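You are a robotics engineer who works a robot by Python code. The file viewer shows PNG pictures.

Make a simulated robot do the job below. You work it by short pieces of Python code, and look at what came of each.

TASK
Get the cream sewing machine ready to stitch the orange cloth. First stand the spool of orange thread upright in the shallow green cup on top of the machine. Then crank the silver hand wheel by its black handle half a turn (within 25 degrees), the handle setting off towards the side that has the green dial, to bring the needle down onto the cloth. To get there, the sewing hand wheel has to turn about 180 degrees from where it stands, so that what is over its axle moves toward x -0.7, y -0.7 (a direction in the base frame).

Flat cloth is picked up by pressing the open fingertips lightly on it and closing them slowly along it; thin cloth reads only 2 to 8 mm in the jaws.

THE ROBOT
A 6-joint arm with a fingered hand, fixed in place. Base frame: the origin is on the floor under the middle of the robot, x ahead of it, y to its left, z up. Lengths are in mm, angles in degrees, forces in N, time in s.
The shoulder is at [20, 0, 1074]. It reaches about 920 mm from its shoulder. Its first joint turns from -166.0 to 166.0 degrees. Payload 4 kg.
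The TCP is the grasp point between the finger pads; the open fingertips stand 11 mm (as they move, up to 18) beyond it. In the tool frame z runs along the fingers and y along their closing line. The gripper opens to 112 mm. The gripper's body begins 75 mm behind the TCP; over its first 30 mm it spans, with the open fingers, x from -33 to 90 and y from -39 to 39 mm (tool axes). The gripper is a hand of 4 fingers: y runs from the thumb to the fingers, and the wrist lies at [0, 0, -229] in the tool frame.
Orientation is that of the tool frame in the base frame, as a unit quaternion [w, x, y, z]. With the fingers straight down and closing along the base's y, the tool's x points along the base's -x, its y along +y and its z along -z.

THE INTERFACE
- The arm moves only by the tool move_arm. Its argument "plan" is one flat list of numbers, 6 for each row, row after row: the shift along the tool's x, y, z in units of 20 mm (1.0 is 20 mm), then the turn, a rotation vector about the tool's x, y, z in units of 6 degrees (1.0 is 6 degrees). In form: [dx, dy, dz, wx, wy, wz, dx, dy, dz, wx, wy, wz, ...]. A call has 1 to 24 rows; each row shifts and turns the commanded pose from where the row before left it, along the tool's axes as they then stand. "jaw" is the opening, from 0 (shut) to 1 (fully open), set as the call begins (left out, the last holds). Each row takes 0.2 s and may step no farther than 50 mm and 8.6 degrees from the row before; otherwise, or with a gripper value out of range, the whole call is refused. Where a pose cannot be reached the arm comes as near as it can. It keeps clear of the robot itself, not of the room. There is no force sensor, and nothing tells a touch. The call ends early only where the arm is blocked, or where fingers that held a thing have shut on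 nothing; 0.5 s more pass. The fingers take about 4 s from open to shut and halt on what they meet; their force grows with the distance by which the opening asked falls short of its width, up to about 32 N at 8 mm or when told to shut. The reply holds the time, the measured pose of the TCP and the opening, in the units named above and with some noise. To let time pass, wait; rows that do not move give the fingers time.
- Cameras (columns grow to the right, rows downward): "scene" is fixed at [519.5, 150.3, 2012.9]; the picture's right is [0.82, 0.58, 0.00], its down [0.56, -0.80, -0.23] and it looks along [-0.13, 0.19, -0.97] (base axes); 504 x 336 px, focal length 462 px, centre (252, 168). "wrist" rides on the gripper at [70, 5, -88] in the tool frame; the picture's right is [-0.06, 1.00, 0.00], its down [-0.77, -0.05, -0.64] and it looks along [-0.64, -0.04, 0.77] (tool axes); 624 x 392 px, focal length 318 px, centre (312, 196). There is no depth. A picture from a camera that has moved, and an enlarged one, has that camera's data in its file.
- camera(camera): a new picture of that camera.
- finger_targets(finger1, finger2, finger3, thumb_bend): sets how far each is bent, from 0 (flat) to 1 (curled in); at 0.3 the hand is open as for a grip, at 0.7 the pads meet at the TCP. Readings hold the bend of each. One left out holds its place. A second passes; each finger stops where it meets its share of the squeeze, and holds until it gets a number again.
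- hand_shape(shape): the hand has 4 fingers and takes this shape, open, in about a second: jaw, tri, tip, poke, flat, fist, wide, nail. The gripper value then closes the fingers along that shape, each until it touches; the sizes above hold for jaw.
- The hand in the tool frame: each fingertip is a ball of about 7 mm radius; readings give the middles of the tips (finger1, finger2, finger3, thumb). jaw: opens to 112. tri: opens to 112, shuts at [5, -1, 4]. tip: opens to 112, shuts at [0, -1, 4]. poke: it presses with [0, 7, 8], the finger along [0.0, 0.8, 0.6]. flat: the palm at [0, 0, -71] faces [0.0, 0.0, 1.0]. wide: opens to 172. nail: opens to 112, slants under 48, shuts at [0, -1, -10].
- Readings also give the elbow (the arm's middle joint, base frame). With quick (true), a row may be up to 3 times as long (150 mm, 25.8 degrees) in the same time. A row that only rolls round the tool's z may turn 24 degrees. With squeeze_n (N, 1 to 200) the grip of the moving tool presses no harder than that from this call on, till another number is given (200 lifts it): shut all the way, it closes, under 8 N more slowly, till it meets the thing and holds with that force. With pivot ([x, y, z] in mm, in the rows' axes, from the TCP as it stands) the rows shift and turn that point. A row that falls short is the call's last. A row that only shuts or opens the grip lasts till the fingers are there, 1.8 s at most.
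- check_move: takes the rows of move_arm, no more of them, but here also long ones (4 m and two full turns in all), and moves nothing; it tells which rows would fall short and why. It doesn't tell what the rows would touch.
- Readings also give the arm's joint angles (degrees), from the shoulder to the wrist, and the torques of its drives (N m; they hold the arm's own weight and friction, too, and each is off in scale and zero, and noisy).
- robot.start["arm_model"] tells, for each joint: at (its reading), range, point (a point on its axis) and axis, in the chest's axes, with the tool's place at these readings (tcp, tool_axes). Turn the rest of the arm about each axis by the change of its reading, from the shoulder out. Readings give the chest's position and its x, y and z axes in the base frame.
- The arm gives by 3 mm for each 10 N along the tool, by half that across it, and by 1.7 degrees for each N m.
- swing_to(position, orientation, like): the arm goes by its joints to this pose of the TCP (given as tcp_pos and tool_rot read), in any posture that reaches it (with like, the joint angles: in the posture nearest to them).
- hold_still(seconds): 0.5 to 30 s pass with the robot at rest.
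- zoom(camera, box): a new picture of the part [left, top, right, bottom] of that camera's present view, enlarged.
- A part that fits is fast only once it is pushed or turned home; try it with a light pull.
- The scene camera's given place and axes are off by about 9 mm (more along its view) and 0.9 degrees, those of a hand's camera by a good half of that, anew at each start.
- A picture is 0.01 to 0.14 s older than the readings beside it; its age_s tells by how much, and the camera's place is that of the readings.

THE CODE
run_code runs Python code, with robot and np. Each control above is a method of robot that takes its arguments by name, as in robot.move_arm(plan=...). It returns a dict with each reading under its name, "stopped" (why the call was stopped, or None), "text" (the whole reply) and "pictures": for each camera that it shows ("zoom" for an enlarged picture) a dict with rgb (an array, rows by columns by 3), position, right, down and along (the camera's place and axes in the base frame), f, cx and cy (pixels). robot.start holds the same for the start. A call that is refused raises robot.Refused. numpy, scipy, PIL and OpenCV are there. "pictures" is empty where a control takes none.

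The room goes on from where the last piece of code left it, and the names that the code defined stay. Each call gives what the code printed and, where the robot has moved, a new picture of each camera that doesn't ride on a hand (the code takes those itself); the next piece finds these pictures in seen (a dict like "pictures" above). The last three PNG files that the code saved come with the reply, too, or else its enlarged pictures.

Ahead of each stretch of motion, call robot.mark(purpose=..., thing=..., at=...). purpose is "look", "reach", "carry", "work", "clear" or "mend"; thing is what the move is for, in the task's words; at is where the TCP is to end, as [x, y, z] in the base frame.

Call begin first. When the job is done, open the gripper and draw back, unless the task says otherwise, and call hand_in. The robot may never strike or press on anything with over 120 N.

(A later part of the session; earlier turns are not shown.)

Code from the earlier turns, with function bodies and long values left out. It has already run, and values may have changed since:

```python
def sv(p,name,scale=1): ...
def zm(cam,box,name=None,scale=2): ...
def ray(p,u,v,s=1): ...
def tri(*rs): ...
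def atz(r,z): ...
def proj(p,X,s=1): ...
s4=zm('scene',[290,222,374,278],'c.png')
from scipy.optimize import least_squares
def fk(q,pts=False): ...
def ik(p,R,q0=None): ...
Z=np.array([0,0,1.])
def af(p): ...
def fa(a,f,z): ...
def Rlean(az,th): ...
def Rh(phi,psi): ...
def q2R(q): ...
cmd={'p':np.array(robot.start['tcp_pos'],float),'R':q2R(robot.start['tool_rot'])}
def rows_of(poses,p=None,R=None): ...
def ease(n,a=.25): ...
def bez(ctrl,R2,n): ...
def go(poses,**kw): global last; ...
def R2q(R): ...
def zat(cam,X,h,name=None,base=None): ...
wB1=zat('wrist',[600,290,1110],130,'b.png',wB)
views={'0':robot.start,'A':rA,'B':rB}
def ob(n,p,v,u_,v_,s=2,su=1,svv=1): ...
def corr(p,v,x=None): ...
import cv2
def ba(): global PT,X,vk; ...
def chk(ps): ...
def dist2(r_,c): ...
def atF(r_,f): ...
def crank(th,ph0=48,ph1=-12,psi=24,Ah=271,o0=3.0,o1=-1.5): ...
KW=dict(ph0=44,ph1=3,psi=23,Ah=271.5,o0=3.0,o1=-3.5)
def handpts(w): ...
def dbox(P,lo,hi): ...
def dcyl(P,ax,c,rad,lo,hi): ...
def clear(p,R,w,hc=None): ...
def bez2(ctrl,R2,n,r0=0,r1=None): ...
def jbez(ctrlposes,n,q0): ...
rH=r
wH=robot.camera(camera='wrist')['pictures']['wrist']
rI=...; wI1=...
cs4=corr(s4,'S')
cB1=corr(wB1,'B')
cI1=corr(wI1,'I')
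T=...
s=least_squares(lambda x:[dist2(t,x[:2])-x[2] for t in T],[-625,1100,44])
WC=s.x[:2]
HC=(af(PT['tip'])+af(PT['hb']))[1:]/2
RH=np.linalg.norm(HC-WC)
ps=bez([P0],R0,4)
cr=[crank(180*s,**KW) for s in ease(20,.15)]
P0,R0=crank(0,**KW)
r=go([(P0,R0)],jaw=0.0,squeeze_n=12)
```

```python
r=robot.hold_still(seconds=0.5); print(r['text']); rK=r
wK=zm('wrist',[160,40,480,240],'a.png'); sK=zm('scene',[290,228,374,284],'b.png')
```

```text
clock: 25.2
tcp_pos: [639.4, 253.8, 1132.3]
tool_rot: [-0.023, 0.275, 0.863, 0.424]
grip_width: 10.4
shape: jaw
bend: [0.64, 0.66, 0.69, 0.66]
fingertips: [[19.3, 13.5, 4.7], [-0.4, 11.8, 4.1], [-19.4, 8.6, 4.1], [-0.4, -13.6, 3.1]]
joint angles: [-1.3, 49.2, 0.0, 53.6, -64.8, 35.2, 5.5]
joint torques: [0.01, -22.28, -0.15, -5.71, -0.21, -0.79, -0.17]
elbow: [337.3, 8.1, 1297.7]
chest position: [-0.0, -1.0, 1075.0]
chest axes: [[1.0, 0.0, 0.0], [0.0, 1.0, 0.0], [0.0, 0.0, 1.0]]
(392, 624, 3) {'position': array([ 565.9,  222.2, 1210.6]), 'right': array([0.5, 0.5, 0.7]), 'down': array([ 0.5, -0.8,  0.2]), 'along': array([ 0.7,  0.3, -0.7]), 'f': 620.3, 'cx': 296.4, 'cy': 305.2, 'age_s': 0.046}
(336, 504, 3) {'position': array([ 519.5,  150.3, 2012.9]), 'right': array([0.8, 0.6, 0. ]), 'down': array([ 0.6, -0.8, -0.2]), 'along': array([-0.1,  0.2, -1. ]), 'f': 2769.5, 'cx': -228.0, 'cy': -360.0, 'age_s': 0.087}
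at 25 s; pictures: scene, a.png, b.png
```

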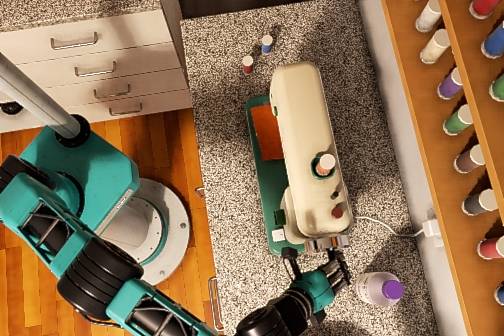

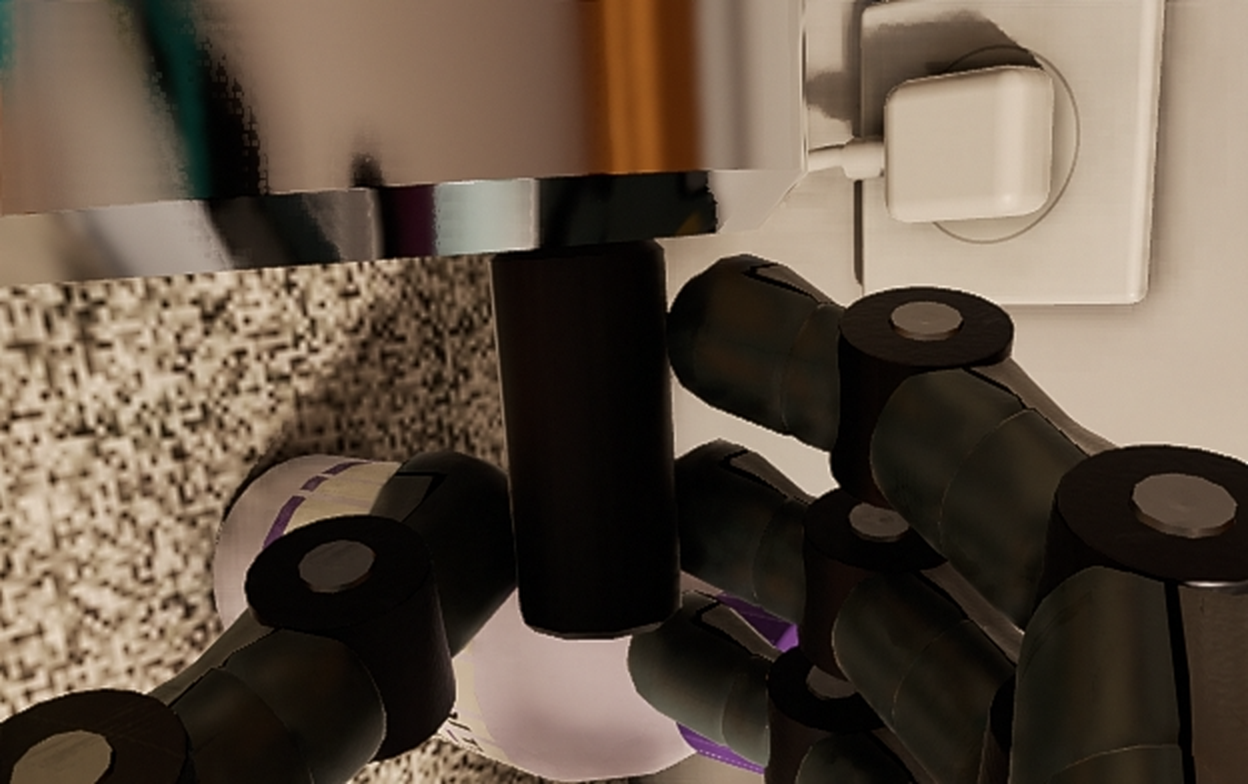

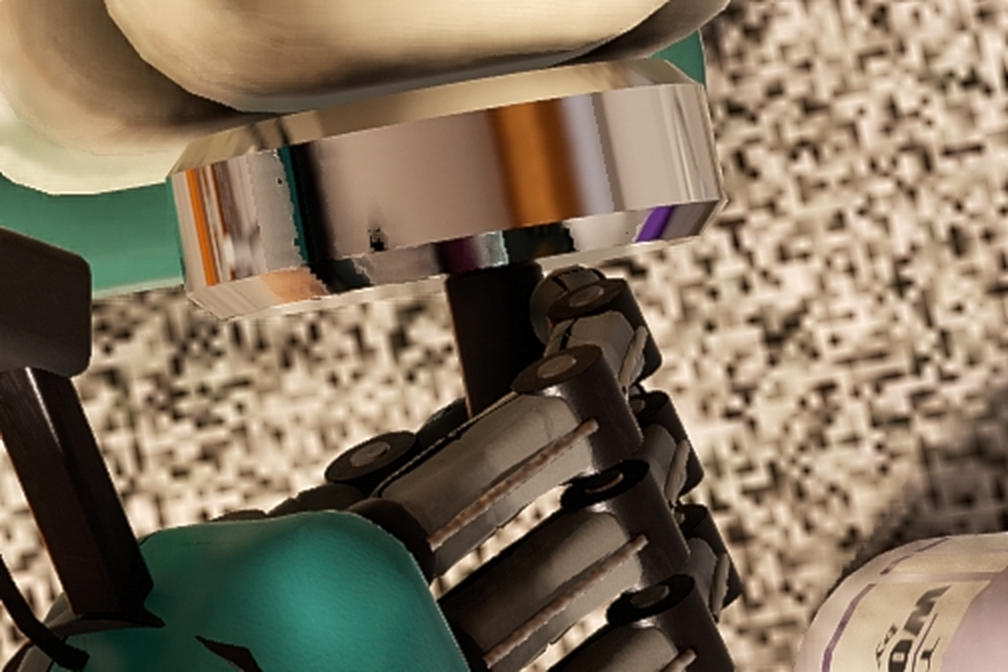

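```python
KW['o1']=-5.0
robot.mark(purpose='work',thing='black handle of the silver hand wheel',at=[float(v) for v in crank(180,**KW)[0]])
cr=[crank(t,**KW) for t in (3,9,17,26,35,44,53,60)]
if chk(cr):
    r=go(cr); rL=r
    wL=zm('wrist',[160,40,480,240],'a.png'); sL=zm('scene',[280,222,364,278],'b.png')
    t=np.radians(60); print(proj(corr(sL,'S'),fa(245,WC[0]+RH*np.sin(t),WC[1]+RH*np.cos(t)),2),proj(corr(wL,r),fa(277.6,WC[0]+RH*np.sin(t),WC[1]+RH*np.cos(t)),2))
```

```text
every row is in reach
fingertips at the last pose, as now bent (base frame): [[610.0, 250.0, 1134.0], [626.0, 240.0, 1128.0], [641.0, 231.0, 1122.0], [616.0, 230.0, 1106.0]]
clock: 27.2
tcp_pos: [620.6, 233.1, 1119.2]
tool_rot: [0.029, 0.235, 0.822, 0.518]
grip_width: 8.3
shape: jaw
bend: [0.66, 0.65, 0.74, 0.67]
fingertips: [[19.2, 13.3, 4.6], [-0.1, 13.3, 5.3], [-19.4, -0.1, 0.9], [-0.3, -10.3, 2.9]]
joint angles: [2.8, 42.7, 0.0, 79.6, -61.6, 14.9, -19.3]
joint torques: [1.45, -19.5, -0.16, -5.11, -0.51, -0.16, -0.23]
elbow: [314.0, -14.4, 1333.6]
joints allow a turn about the tool's z of: [190.0, -150.0]
chest position: [-0.0, -0.9, 1075.0]
chest axes: [[1.0, 0.0, 0.0], [0.0, 1.0, -0.0001], [0.0, 0.0001, 1.0]]
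stopped None err [ 0.7  0.9 -0.9] [ 0.2 -0.2 -0.3]
(392, 624, 3) {'position': array([ 534.9,  190.9, 1178.4]), 'right': array([0.4, 0.3, 0.9]), 'down': array([ 0.5, -0.9,  0.1]), 'along': array([ 0.8,  0.4, -0.5]), 'f': 620.3, 'cx': 296.4, 'cy': 305.2, 'age_s': 0.031}
(336, 504, 3) {'position': array([ 519.5,  150.3, 2012.9]), 'right': array([0.8, 0.6, 0. ]), 'down': array([ 0.6, -0.8, -0.2]), 'along': array([-0.1,  0.2, -1. ]), 'f': 2769.5, 'cx': -168.0, 'cy': -324.0, 'age_s': 0.105}
[439.5 383.8] [585.8 594.4]
at 27 s; pictures: scene, a.png, b.png
```

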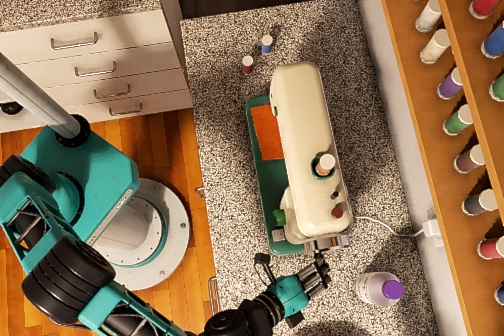

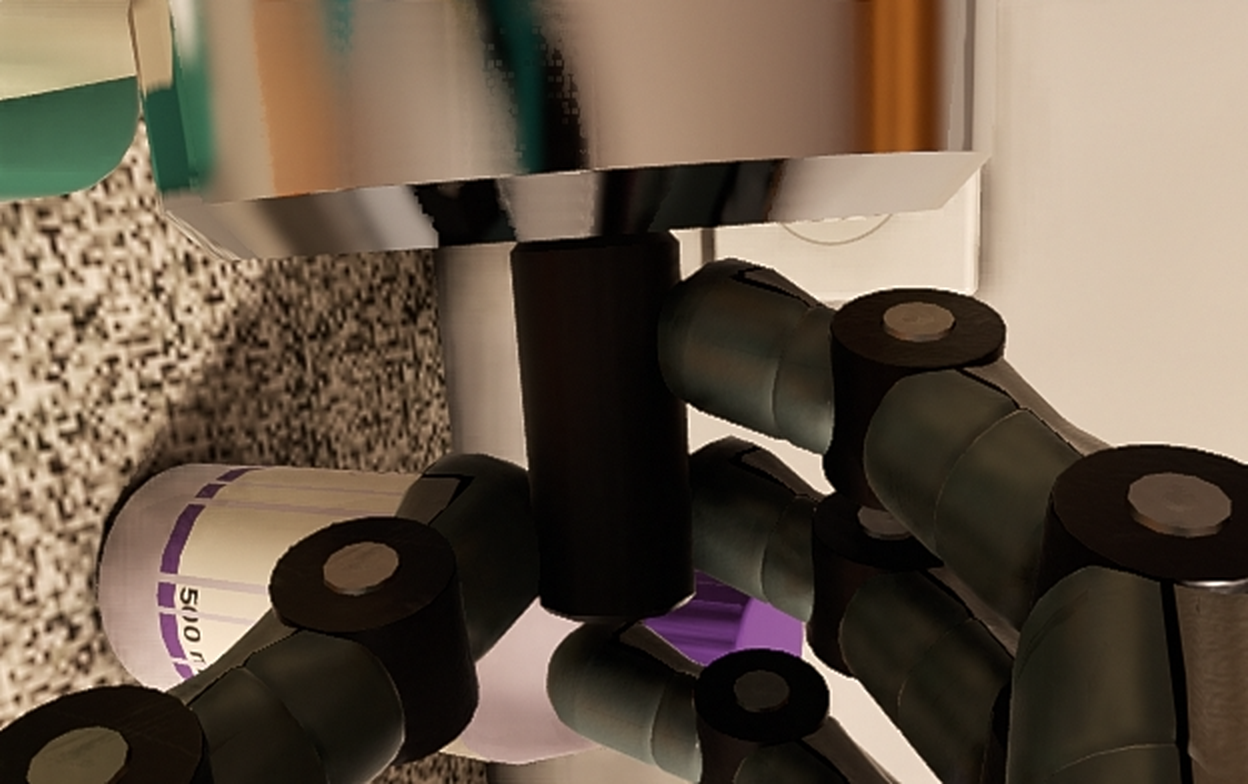

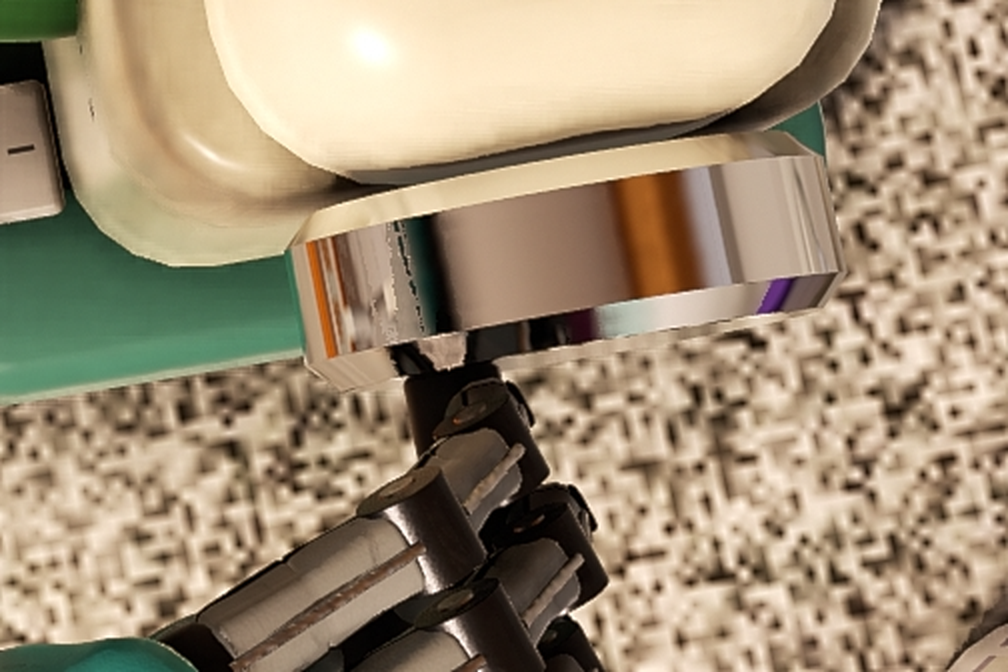

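```python
def hpos(th,a): t=np.radians(th); return fa(a,WC[0]+RH*np.sin(t),WC[1]+RH*np.cos(t))
cr=[crank(t,**KW) for t in (66,75,85,95,105,115,124,130)]
if chk(cr):
    r=go(cr); rM=r
    wM=zm('wrist',[180,40,500,240],'a.png'); sM=zm('scene',[280,222,364,278],'b.png')
    for t in (110,120,130): print(t,proj(corr(sM,'S'),hpos(t,245),2),proj(corr(wM,r),hpos(t,277.6),2))
```

```text
every row is in reach
fingertips at the last pose, as now bent (base frame): [[606.0, 245.0, 1098.0], [624.0, 239.0, 1096.0], [638.0, 226.0, 1082.0], [619.0, 233.0, 1073.0]]
clock: 29.0
tcp_pos: [619.7, 232.1, 1085.6]
tool_rot: [0.084, 0.184, 0.762, 0.615]
grip_width: 7.5
shape: jaw
bend: [0.67, 0.65, 0.74, 0.67]
fingertips: [[19.4, 11.8, 3.7], [0.4, 14.2, 5.4], [-19.4, -0.1, 0.9], [-0.3, -10.3, 2.9]]
joint angles: [5.3, 49.2, 0.0, 89.0, -69.4, -2.7, -40.0]
joint torques: [-0.87, -19.84, -0.4, -4.8, -0.77, -0.45, -0.11]
elbow: [337.3, -30.5, 1297.5]
joints allow a turn about the tool's z of: [210.0, -130.0]
chest position: [-0.1, -1.1, 1075.0]
chest axes: [[1.0, 0.0, 0.0], [0.0, 1.0, 0.0001], [0.0, -0.0001, 1.0]]
stopped None err [0.1 0.3 0.4] [-0.   0.1 -0. ]
(392, 624, 3) {'position': array([ 524.7,  181.1, 1116.6]), 'right': array([0.2, 0.2, 1. ]), 'down': array([ 0.5, -0.9,  0. ]), 'along': array([ 0.9,  0.4, -0.3]), 'f': 620.3, 'cx': 257.4, 'cy': 305.2, 'age_s': 0.019}
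(336, 504, 3) {'position': array([ 519.5,  150.3, 2012.9]), 'right': array([0.8, 0.6, 0. ]), 'down': array([ 0.6, -0.8, -0.2]), 'along': array([-0.1,  0.2, -1. ]), 'f': 2769.5, 'cx': -168.0, 'cy': -324.0, 'age_s': 0.059}
110 [404.7 393.5] [595.1 609.5]
120 [414.1 392.7] [551.3 601.5]
130 [428.6 390.9] [516.5 591.7]
at 29 s; pictures: scene, a.png, b.png
```

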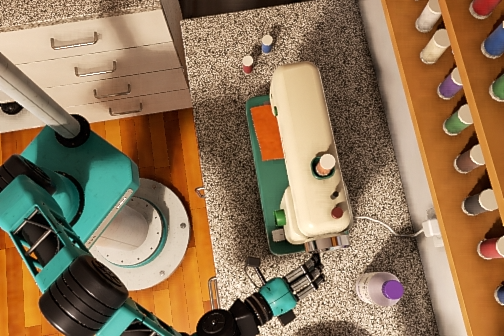

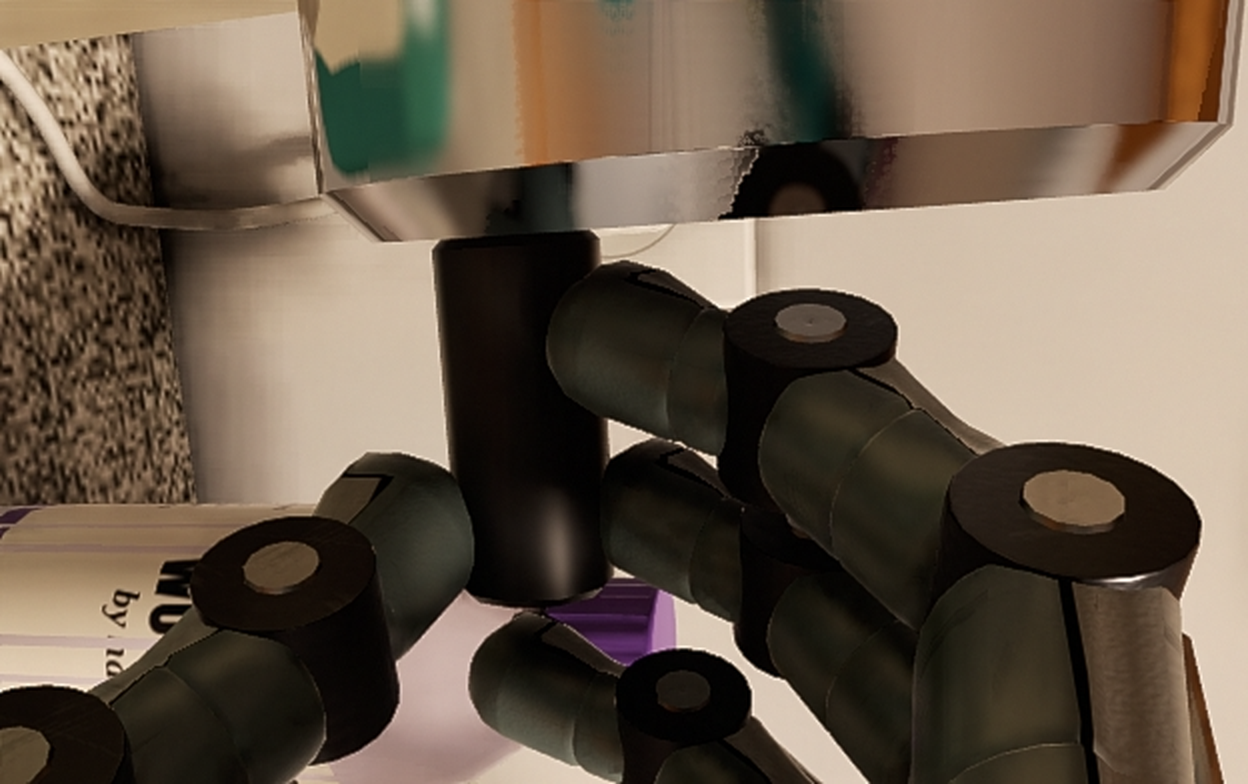

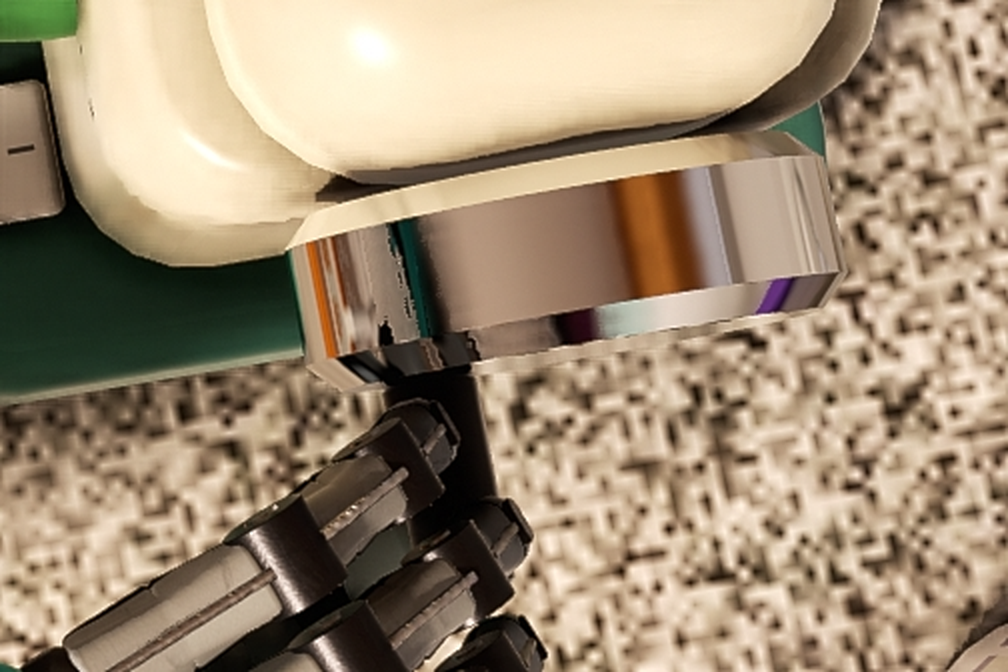

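```python
cr=[]
for t in (136,145,154,163,171,177,181):
    p_,R_=crank(t,**KW); cr.append((p_+Z*1.5*(t-130)/51,R_))
if chk(cr):
    r=go(cr); rN=r
    wN=zm('wrist',[180,40,500,240],'a.png'); sN=zm('scene',[280,222,364,278],'b.png')
    for t in (160,170,180,190): print(t,proj(corr(sN,'S'),hpos(t,245),2),proj(corr(wN,r),hpos(t,277.6),2))
```

```text
every row is in reach
fingertips at the last pose, as now bent (base frame): [[619.0, 258.0, 1085.0], [637.0, 252.0, 1088.0], [653.0, 241.0, 1074.0], [636.0, 249.0, 1063.0]]
clock: 30.8
tcp_pos: [635.3, 247.6, 1075.6]
tool_rot: [0.126, 0.144, 0.707, 0.681]
grip_width: 4.2
shape: jaw
bend: [0.71, 0.68, 0.74, 0.73]
fingertips: [[18.4, 5.5, 2.3], [0.5, 9.6, 4.4], [-18.9, -0.1, 2.5], [-0.4, -0.8, -1.6]]
joint angles: [4.4, 57.5, 0.0, 84.6, -77.1, -12.2, -49.2]
joint torques: [-0.54, -19.93, -0.39, -4.25, -0.44, -0.39, -0.12]
elbow: [367.5, -25.7, 1253.2]
joints allow a turn about the tool's z of: [220.0, -120.0]
chest position: [-0.1, -1.1, 1075.0]
chest axes: [[1.0, 0.0, 0.0001], [0.0, 1.0, 0.0001], [-0.0001, -0.0001, 1.0]]
stopped None err [0.6 0.7 1. ] [ 0.2 -0.1 -0. ]
(392, 624, 3) {'position': array([ 536.8,  191.5, 1085.5]), 'right': array([0.1, 0. , 1. ]), 'down': array([ 0.5, -0.9, -0. ]), 'along': array([ 0.9,  0.5, -0.1]), 'f': 620.3, 'cx': 257.4, 'cy': 305.2, 'age_s': 0.02}
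(336, 504, 3) {'position': array([ 519.5,  150.3, 2012.9]), 'right': array([0.8, 0.6, 0. ]), 'down': array([ 0.6, -0.8, -0.2]), 'along': array([-0.1,  0.2, -1. ]), 'f': 2769.5, 'cx': -168.0, 'cy': -324.0, 'age_s': 0.06}
160 [496.4 380.8] [502.6 604.8]
170 [525.  376.2] [492.5 590.1]
180 [555.3 371.2] [492.1 575.8]
190 [586.4 365.9] [500.4 562.2]
at 31 s; pictures: scene, a.png, b.png
```

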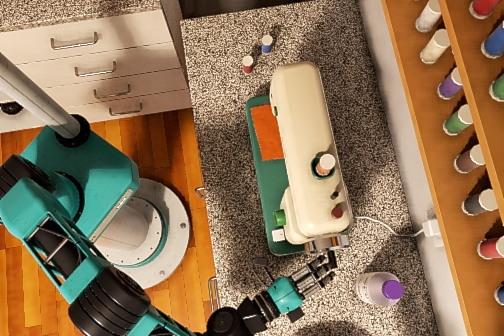

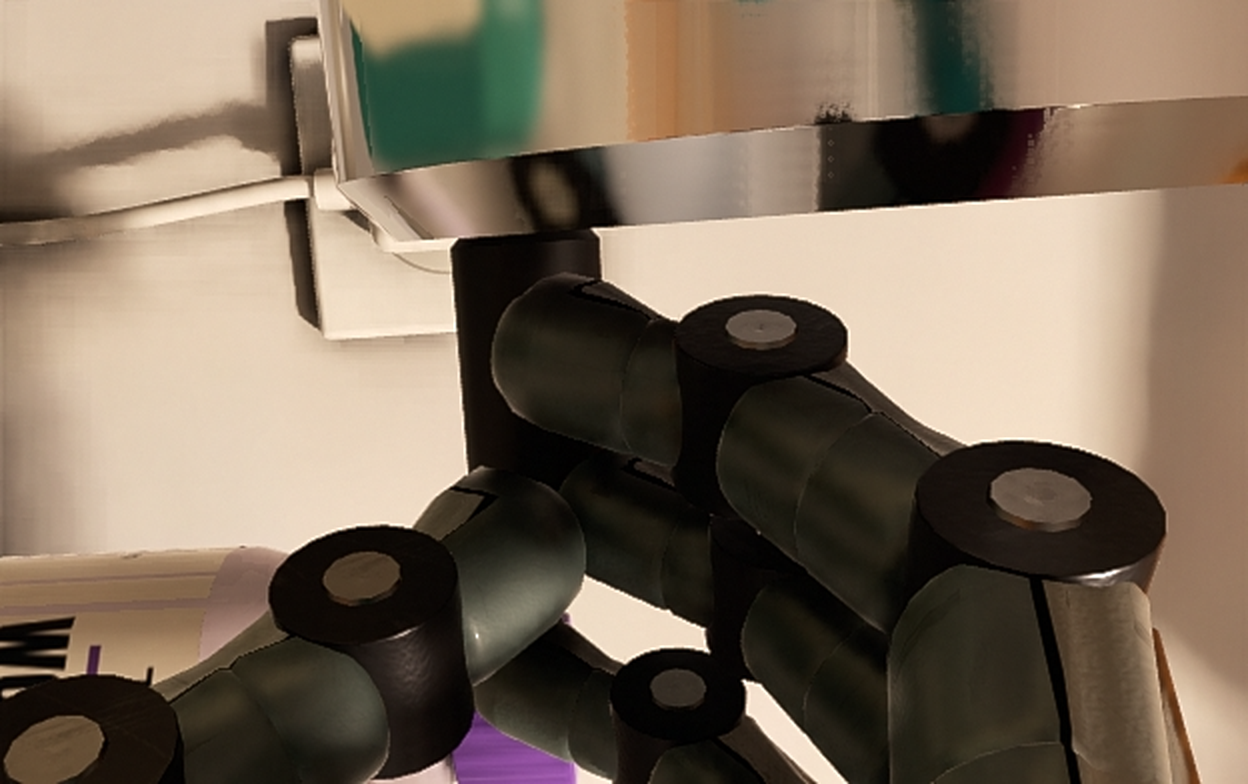

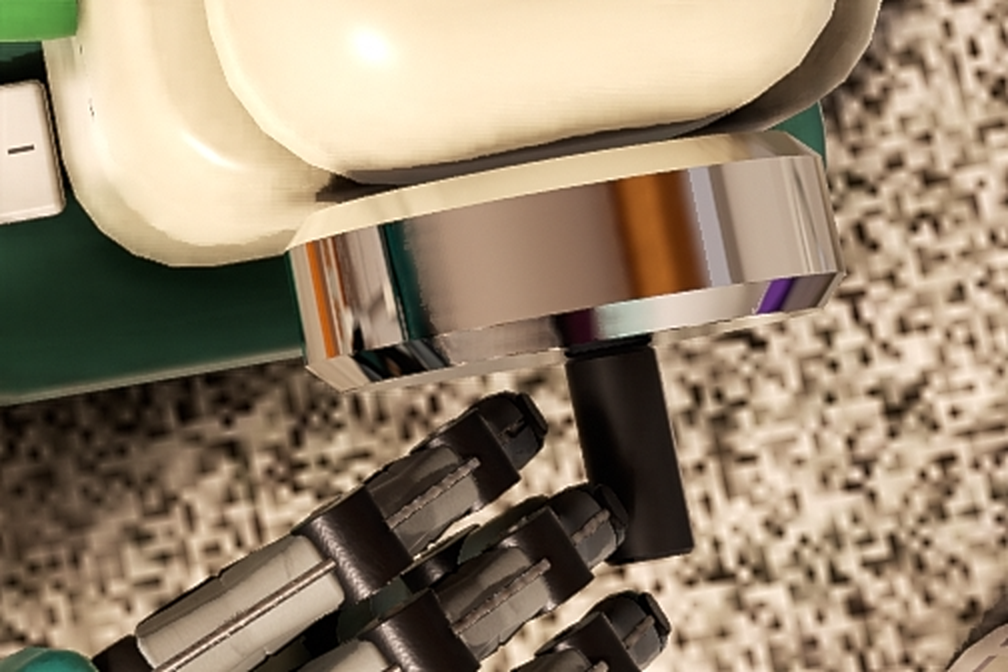

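```python
sO=zm('scene',[290,222,374,278],'a.png'); wO=zm('wrist',[180,40,500,240],'b.png')
def edges(p,rows):
    g=p['rgb'].astype(float).mean(2); out=[]
    for v in rows:
        row=cv2.blur(g[v-2:v+3],(1,5))[2]; m=row<75
        best=None;i=200
        while i<330:
            if m[i]:
                j=i
                while m[j]: j+=1
                if best is None or j-i>best[1]-best[0]: best=(i,j)
                i=j
            i+=1
        out.append((v,best))
    return out
print(edges(s4,[185,200,220,240,260])); E=edges(sO,[185,195,205,215,225]); print(E)
def ang(p,u,v,t0):
    c=corr(p,'S'); r_=ray(c,u,v); o=af(r_[0])[1:];d=af(r_[1])[1:];d/=np.linalg.norm(d)
    def f(t): e=af(hpos(t[0],0))[1:]-o; return e[0]*d[1]-e[1]*d[0]
    return least_squares(f,[t0]).x[0]
print('start',ang(s4,493.5/2,344/2,1.),ang(s4,534.5/2,555/2,1.))
print('now',[round(ang(sO,(a+b)/2,v,190.),1) for v,(a,b) in E], 'before',ang(sN,610/2,355/2,190.))
```

```text
(336, 504, 3) {'position': array([ 519.5,  150.3, 2012.9]), 'right': array([0.8, 0.6, 0. ]), 'down': array([ 0.6, -0.8, -0.2]), 'along': array([-0.1,  0.2, -1. ]), 'f': 2769.5, 'cx': -228.0, 'cy': -324.0, 'age_s': 0.06}
(392, 624, 3) {'position': array([ 536.8,  191.5, 1085.5]), 'right': array([0.1, 0. , 1. ]), 'down': array([ 0.5, -0.9, -0. ]), 'along': array([ 0.9,  0.5, -0.1]), 'f': 620.3, 'cx': 257.4, 'cy': 305.2, 'age_s': 0.02}
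[(185, (224, 273)), (200, (228, 276)), (220, (232, 281)), (240, (235, 285)), (260, (239, 289))]
[(185, (223, 269)), (195, (225, 271)), (205, (227, 273)), (215, (229, 275)), (225, (231, 277))]
start 0.35829062652704335 0.7649888645603369
now [np.float64(197.7), np.float64(197.7), np.float64(197.7), np.float64(197.7), np.float64(197.7)] before 198.00955345573345
at 31 s; pictures: a.png, b.png
```

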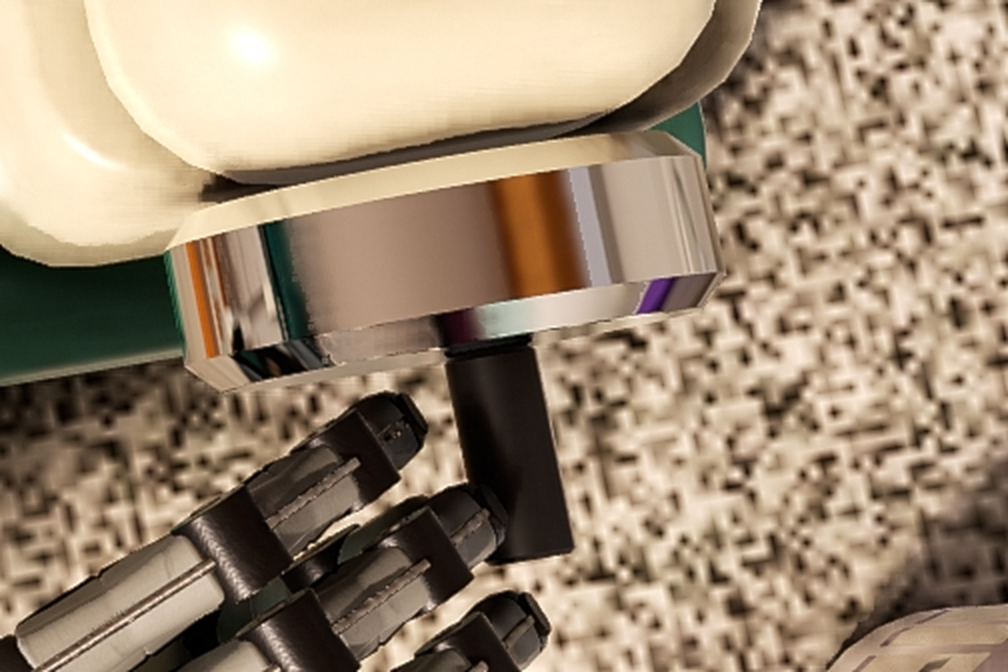

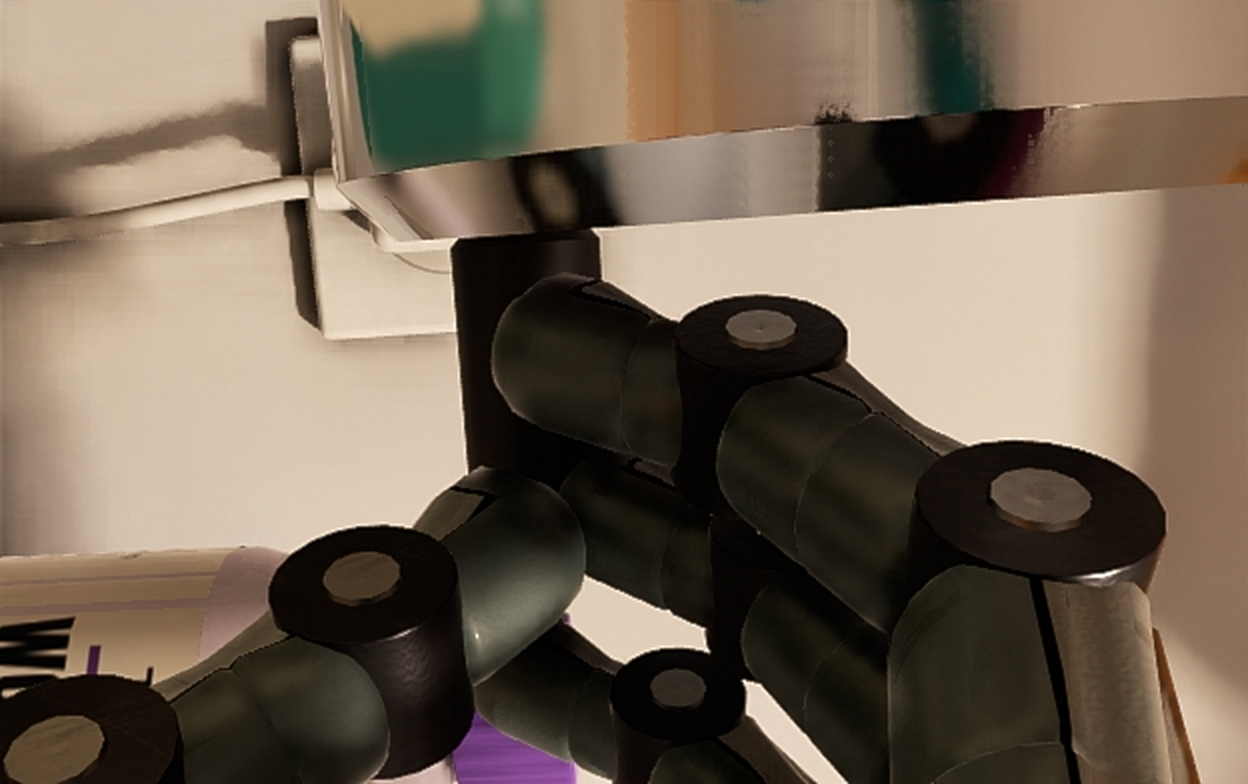

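```python
zt=cmd['R'][:,2]; end=cmd['p']-zt*110+Z*25
ps=bez2([cmd['p']-zt*60,end],Rh(12,21),8,r0=2)
robot.mark(purpose='clear',thing='black handle of the silver hand wheel',at=[float(v) for v in end])
if chk(ps):
    r=go(ps,jaw=1.0)
    sP=zm('scene',[290,222,374,278]); E=edges(sP,[185,200,220,240,260]); print([round(float(ang(sP,(a+b)/2,v,190.)),1) for v,(a,b) in E])
    sQ=zm('scene',[210,135,420,290],'a.png')
    wQ=robot.camera(camera='wrist')['pictures']['wrist']; sv(wQ,'b.png',2)
    zm('scene',[280,140,364,196],'c.png')
```

```text
every row is in reach
fingertips at the last pose, as now bent (base frame): [[578.0, 156.0, 1111.0], [597.0, 150.0, 1113.0], [612.0, 139.0, 1102.0], [593.0, 143.0, 1103.0]]
clock: 32.8
tcp_pos: [593.1, 144.8, 1103.3]
tool_rot: [0.107, 0.187, 0.749, 0.626]
grip_width: 112.1
shape: jaw
bend: [0.3, 0.3, 0.3, 0.3]
fingertips: [[19.1, 61.8, 4.9], [0.4, 61.8, 4.9], [-19.0, 63.5, 4.5], [-0.4, -63.5, 3.0]]
joint angles: [16.1, 46.0, 0.0, 96.8, -76.6, 0.8, -47.7]
joint torques: [-0.46, -19.49, -0.41, -4.67, -1.11, -0.48, -0.1]
elbow: [312.0, -85.5, 1320.4]
joints allow a turn about the tool's z of: [220.0, -120.0]
chest position: [-0.0, -1.0, 1075.0]
chest axes: [[1.0, 0.0, 0.0], [0.0, 1.0, 0.0], [0.0, 0.0, 1.0]]
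stopped None err [-0.5 -0.2 -1.2] [ 0.1 -0.1 -0.1]
(336, 504, 3) {'position': array([ 519.5,  150.3, 2012.9]), 'right': array([0.8, 0.6, 0. ]), 'down': array([ 0.6, -0.8, -0.2]), 'along': array([-0.1,  0.2, -1. ]), 'f': 2769.5, 'cx': -228.0, 'cy': -324.0, 'age_s': 0.078}
[198.3, 198.3, 198.3, 198.3, 198.3]
(336, 504, 3) {'position': array([ 519.5,  150.3, 2012.9]), 'right': array([0.8, 0.6, 0. ]), 'down': array([ 0.6, -0.8, -0.2]), 'along': array([-0.1,  0.2, -1. ]), 'f': 1000.6, 'cx': 115.4, 'cy': 71.5, 'age_s': 0.078}
(336, 504, 3) {'position': array([ 519.5,  150.3, 2012.9]), 'right': array([0.8, 0.6, 0. ]), 'down': array([ 0.6, -0.8, -0.2]), 'along': array([-0.1,  0.2, -1. ]), 'f': 2769.5, 'cx': -168.0, 'cy': 168.0, 'age_s': 0.078}
at 33 s; pictures: scene, a.png, b.png, c.png
```

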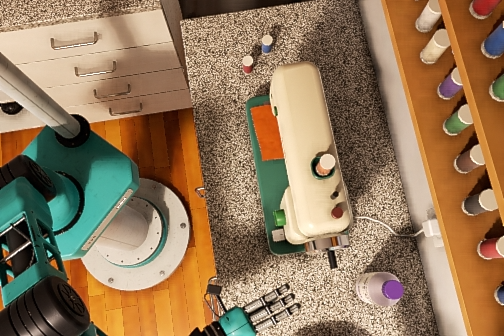

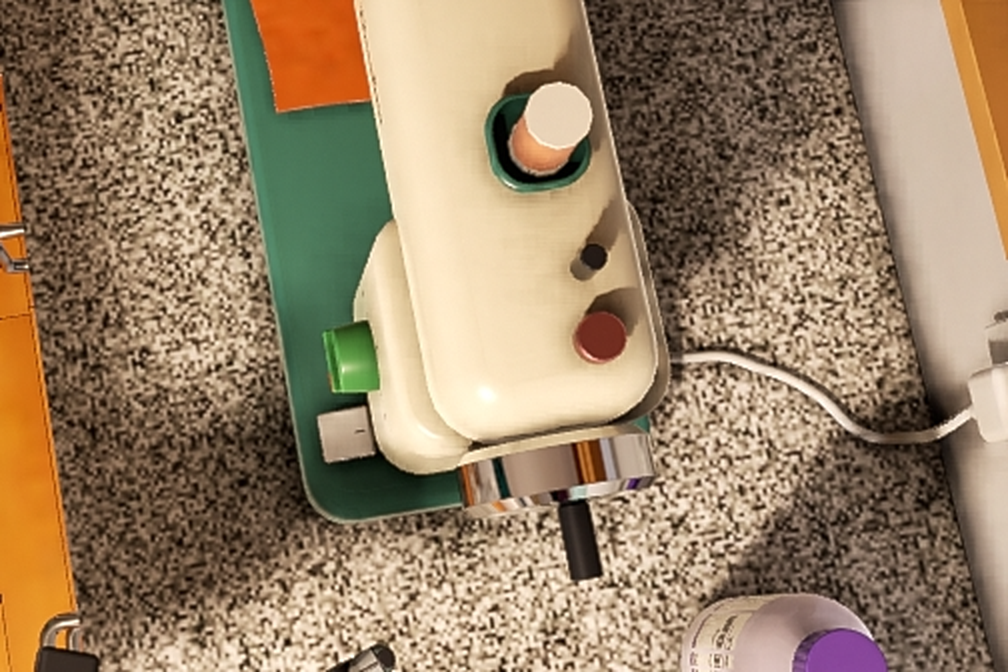

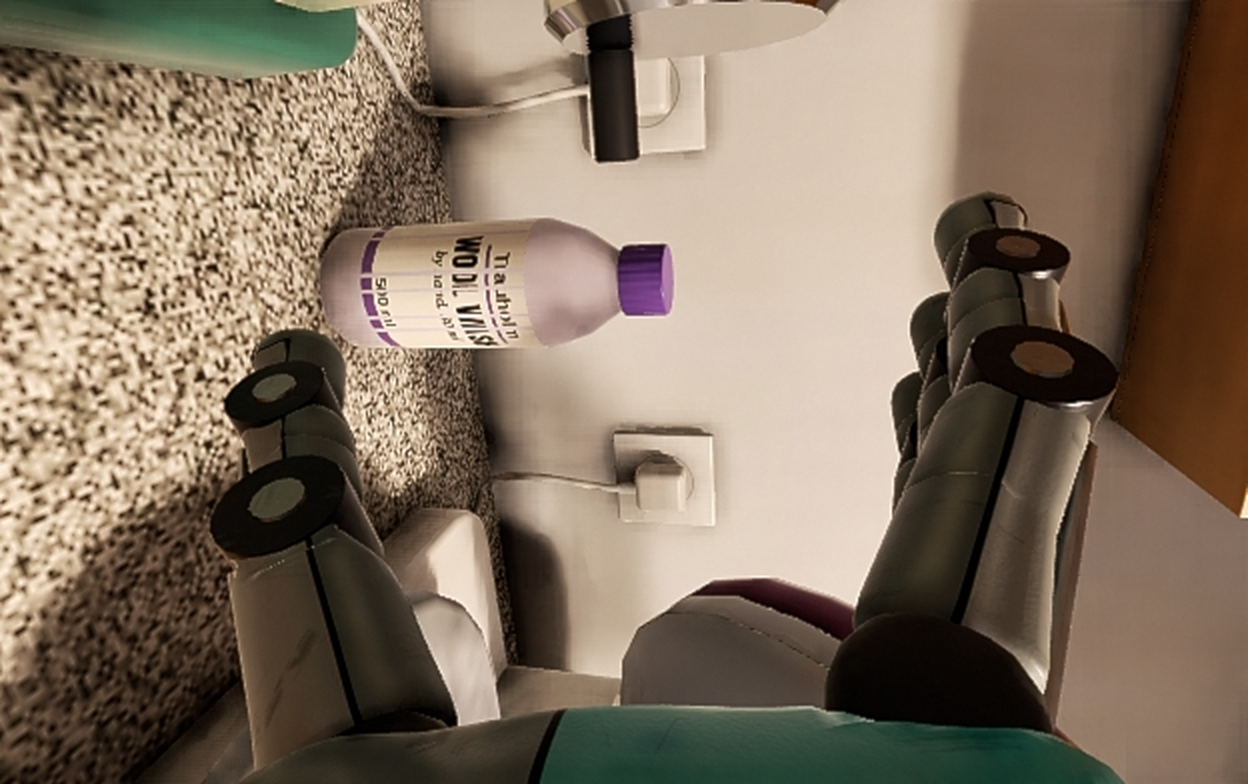

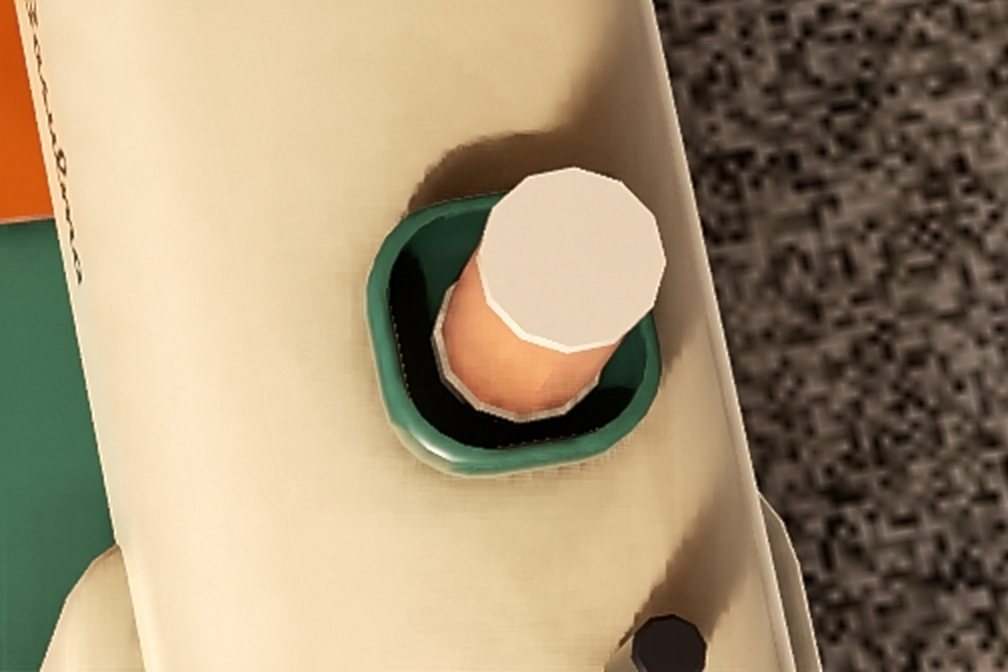

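Request:
hand_in()

```text
Handed in.
```

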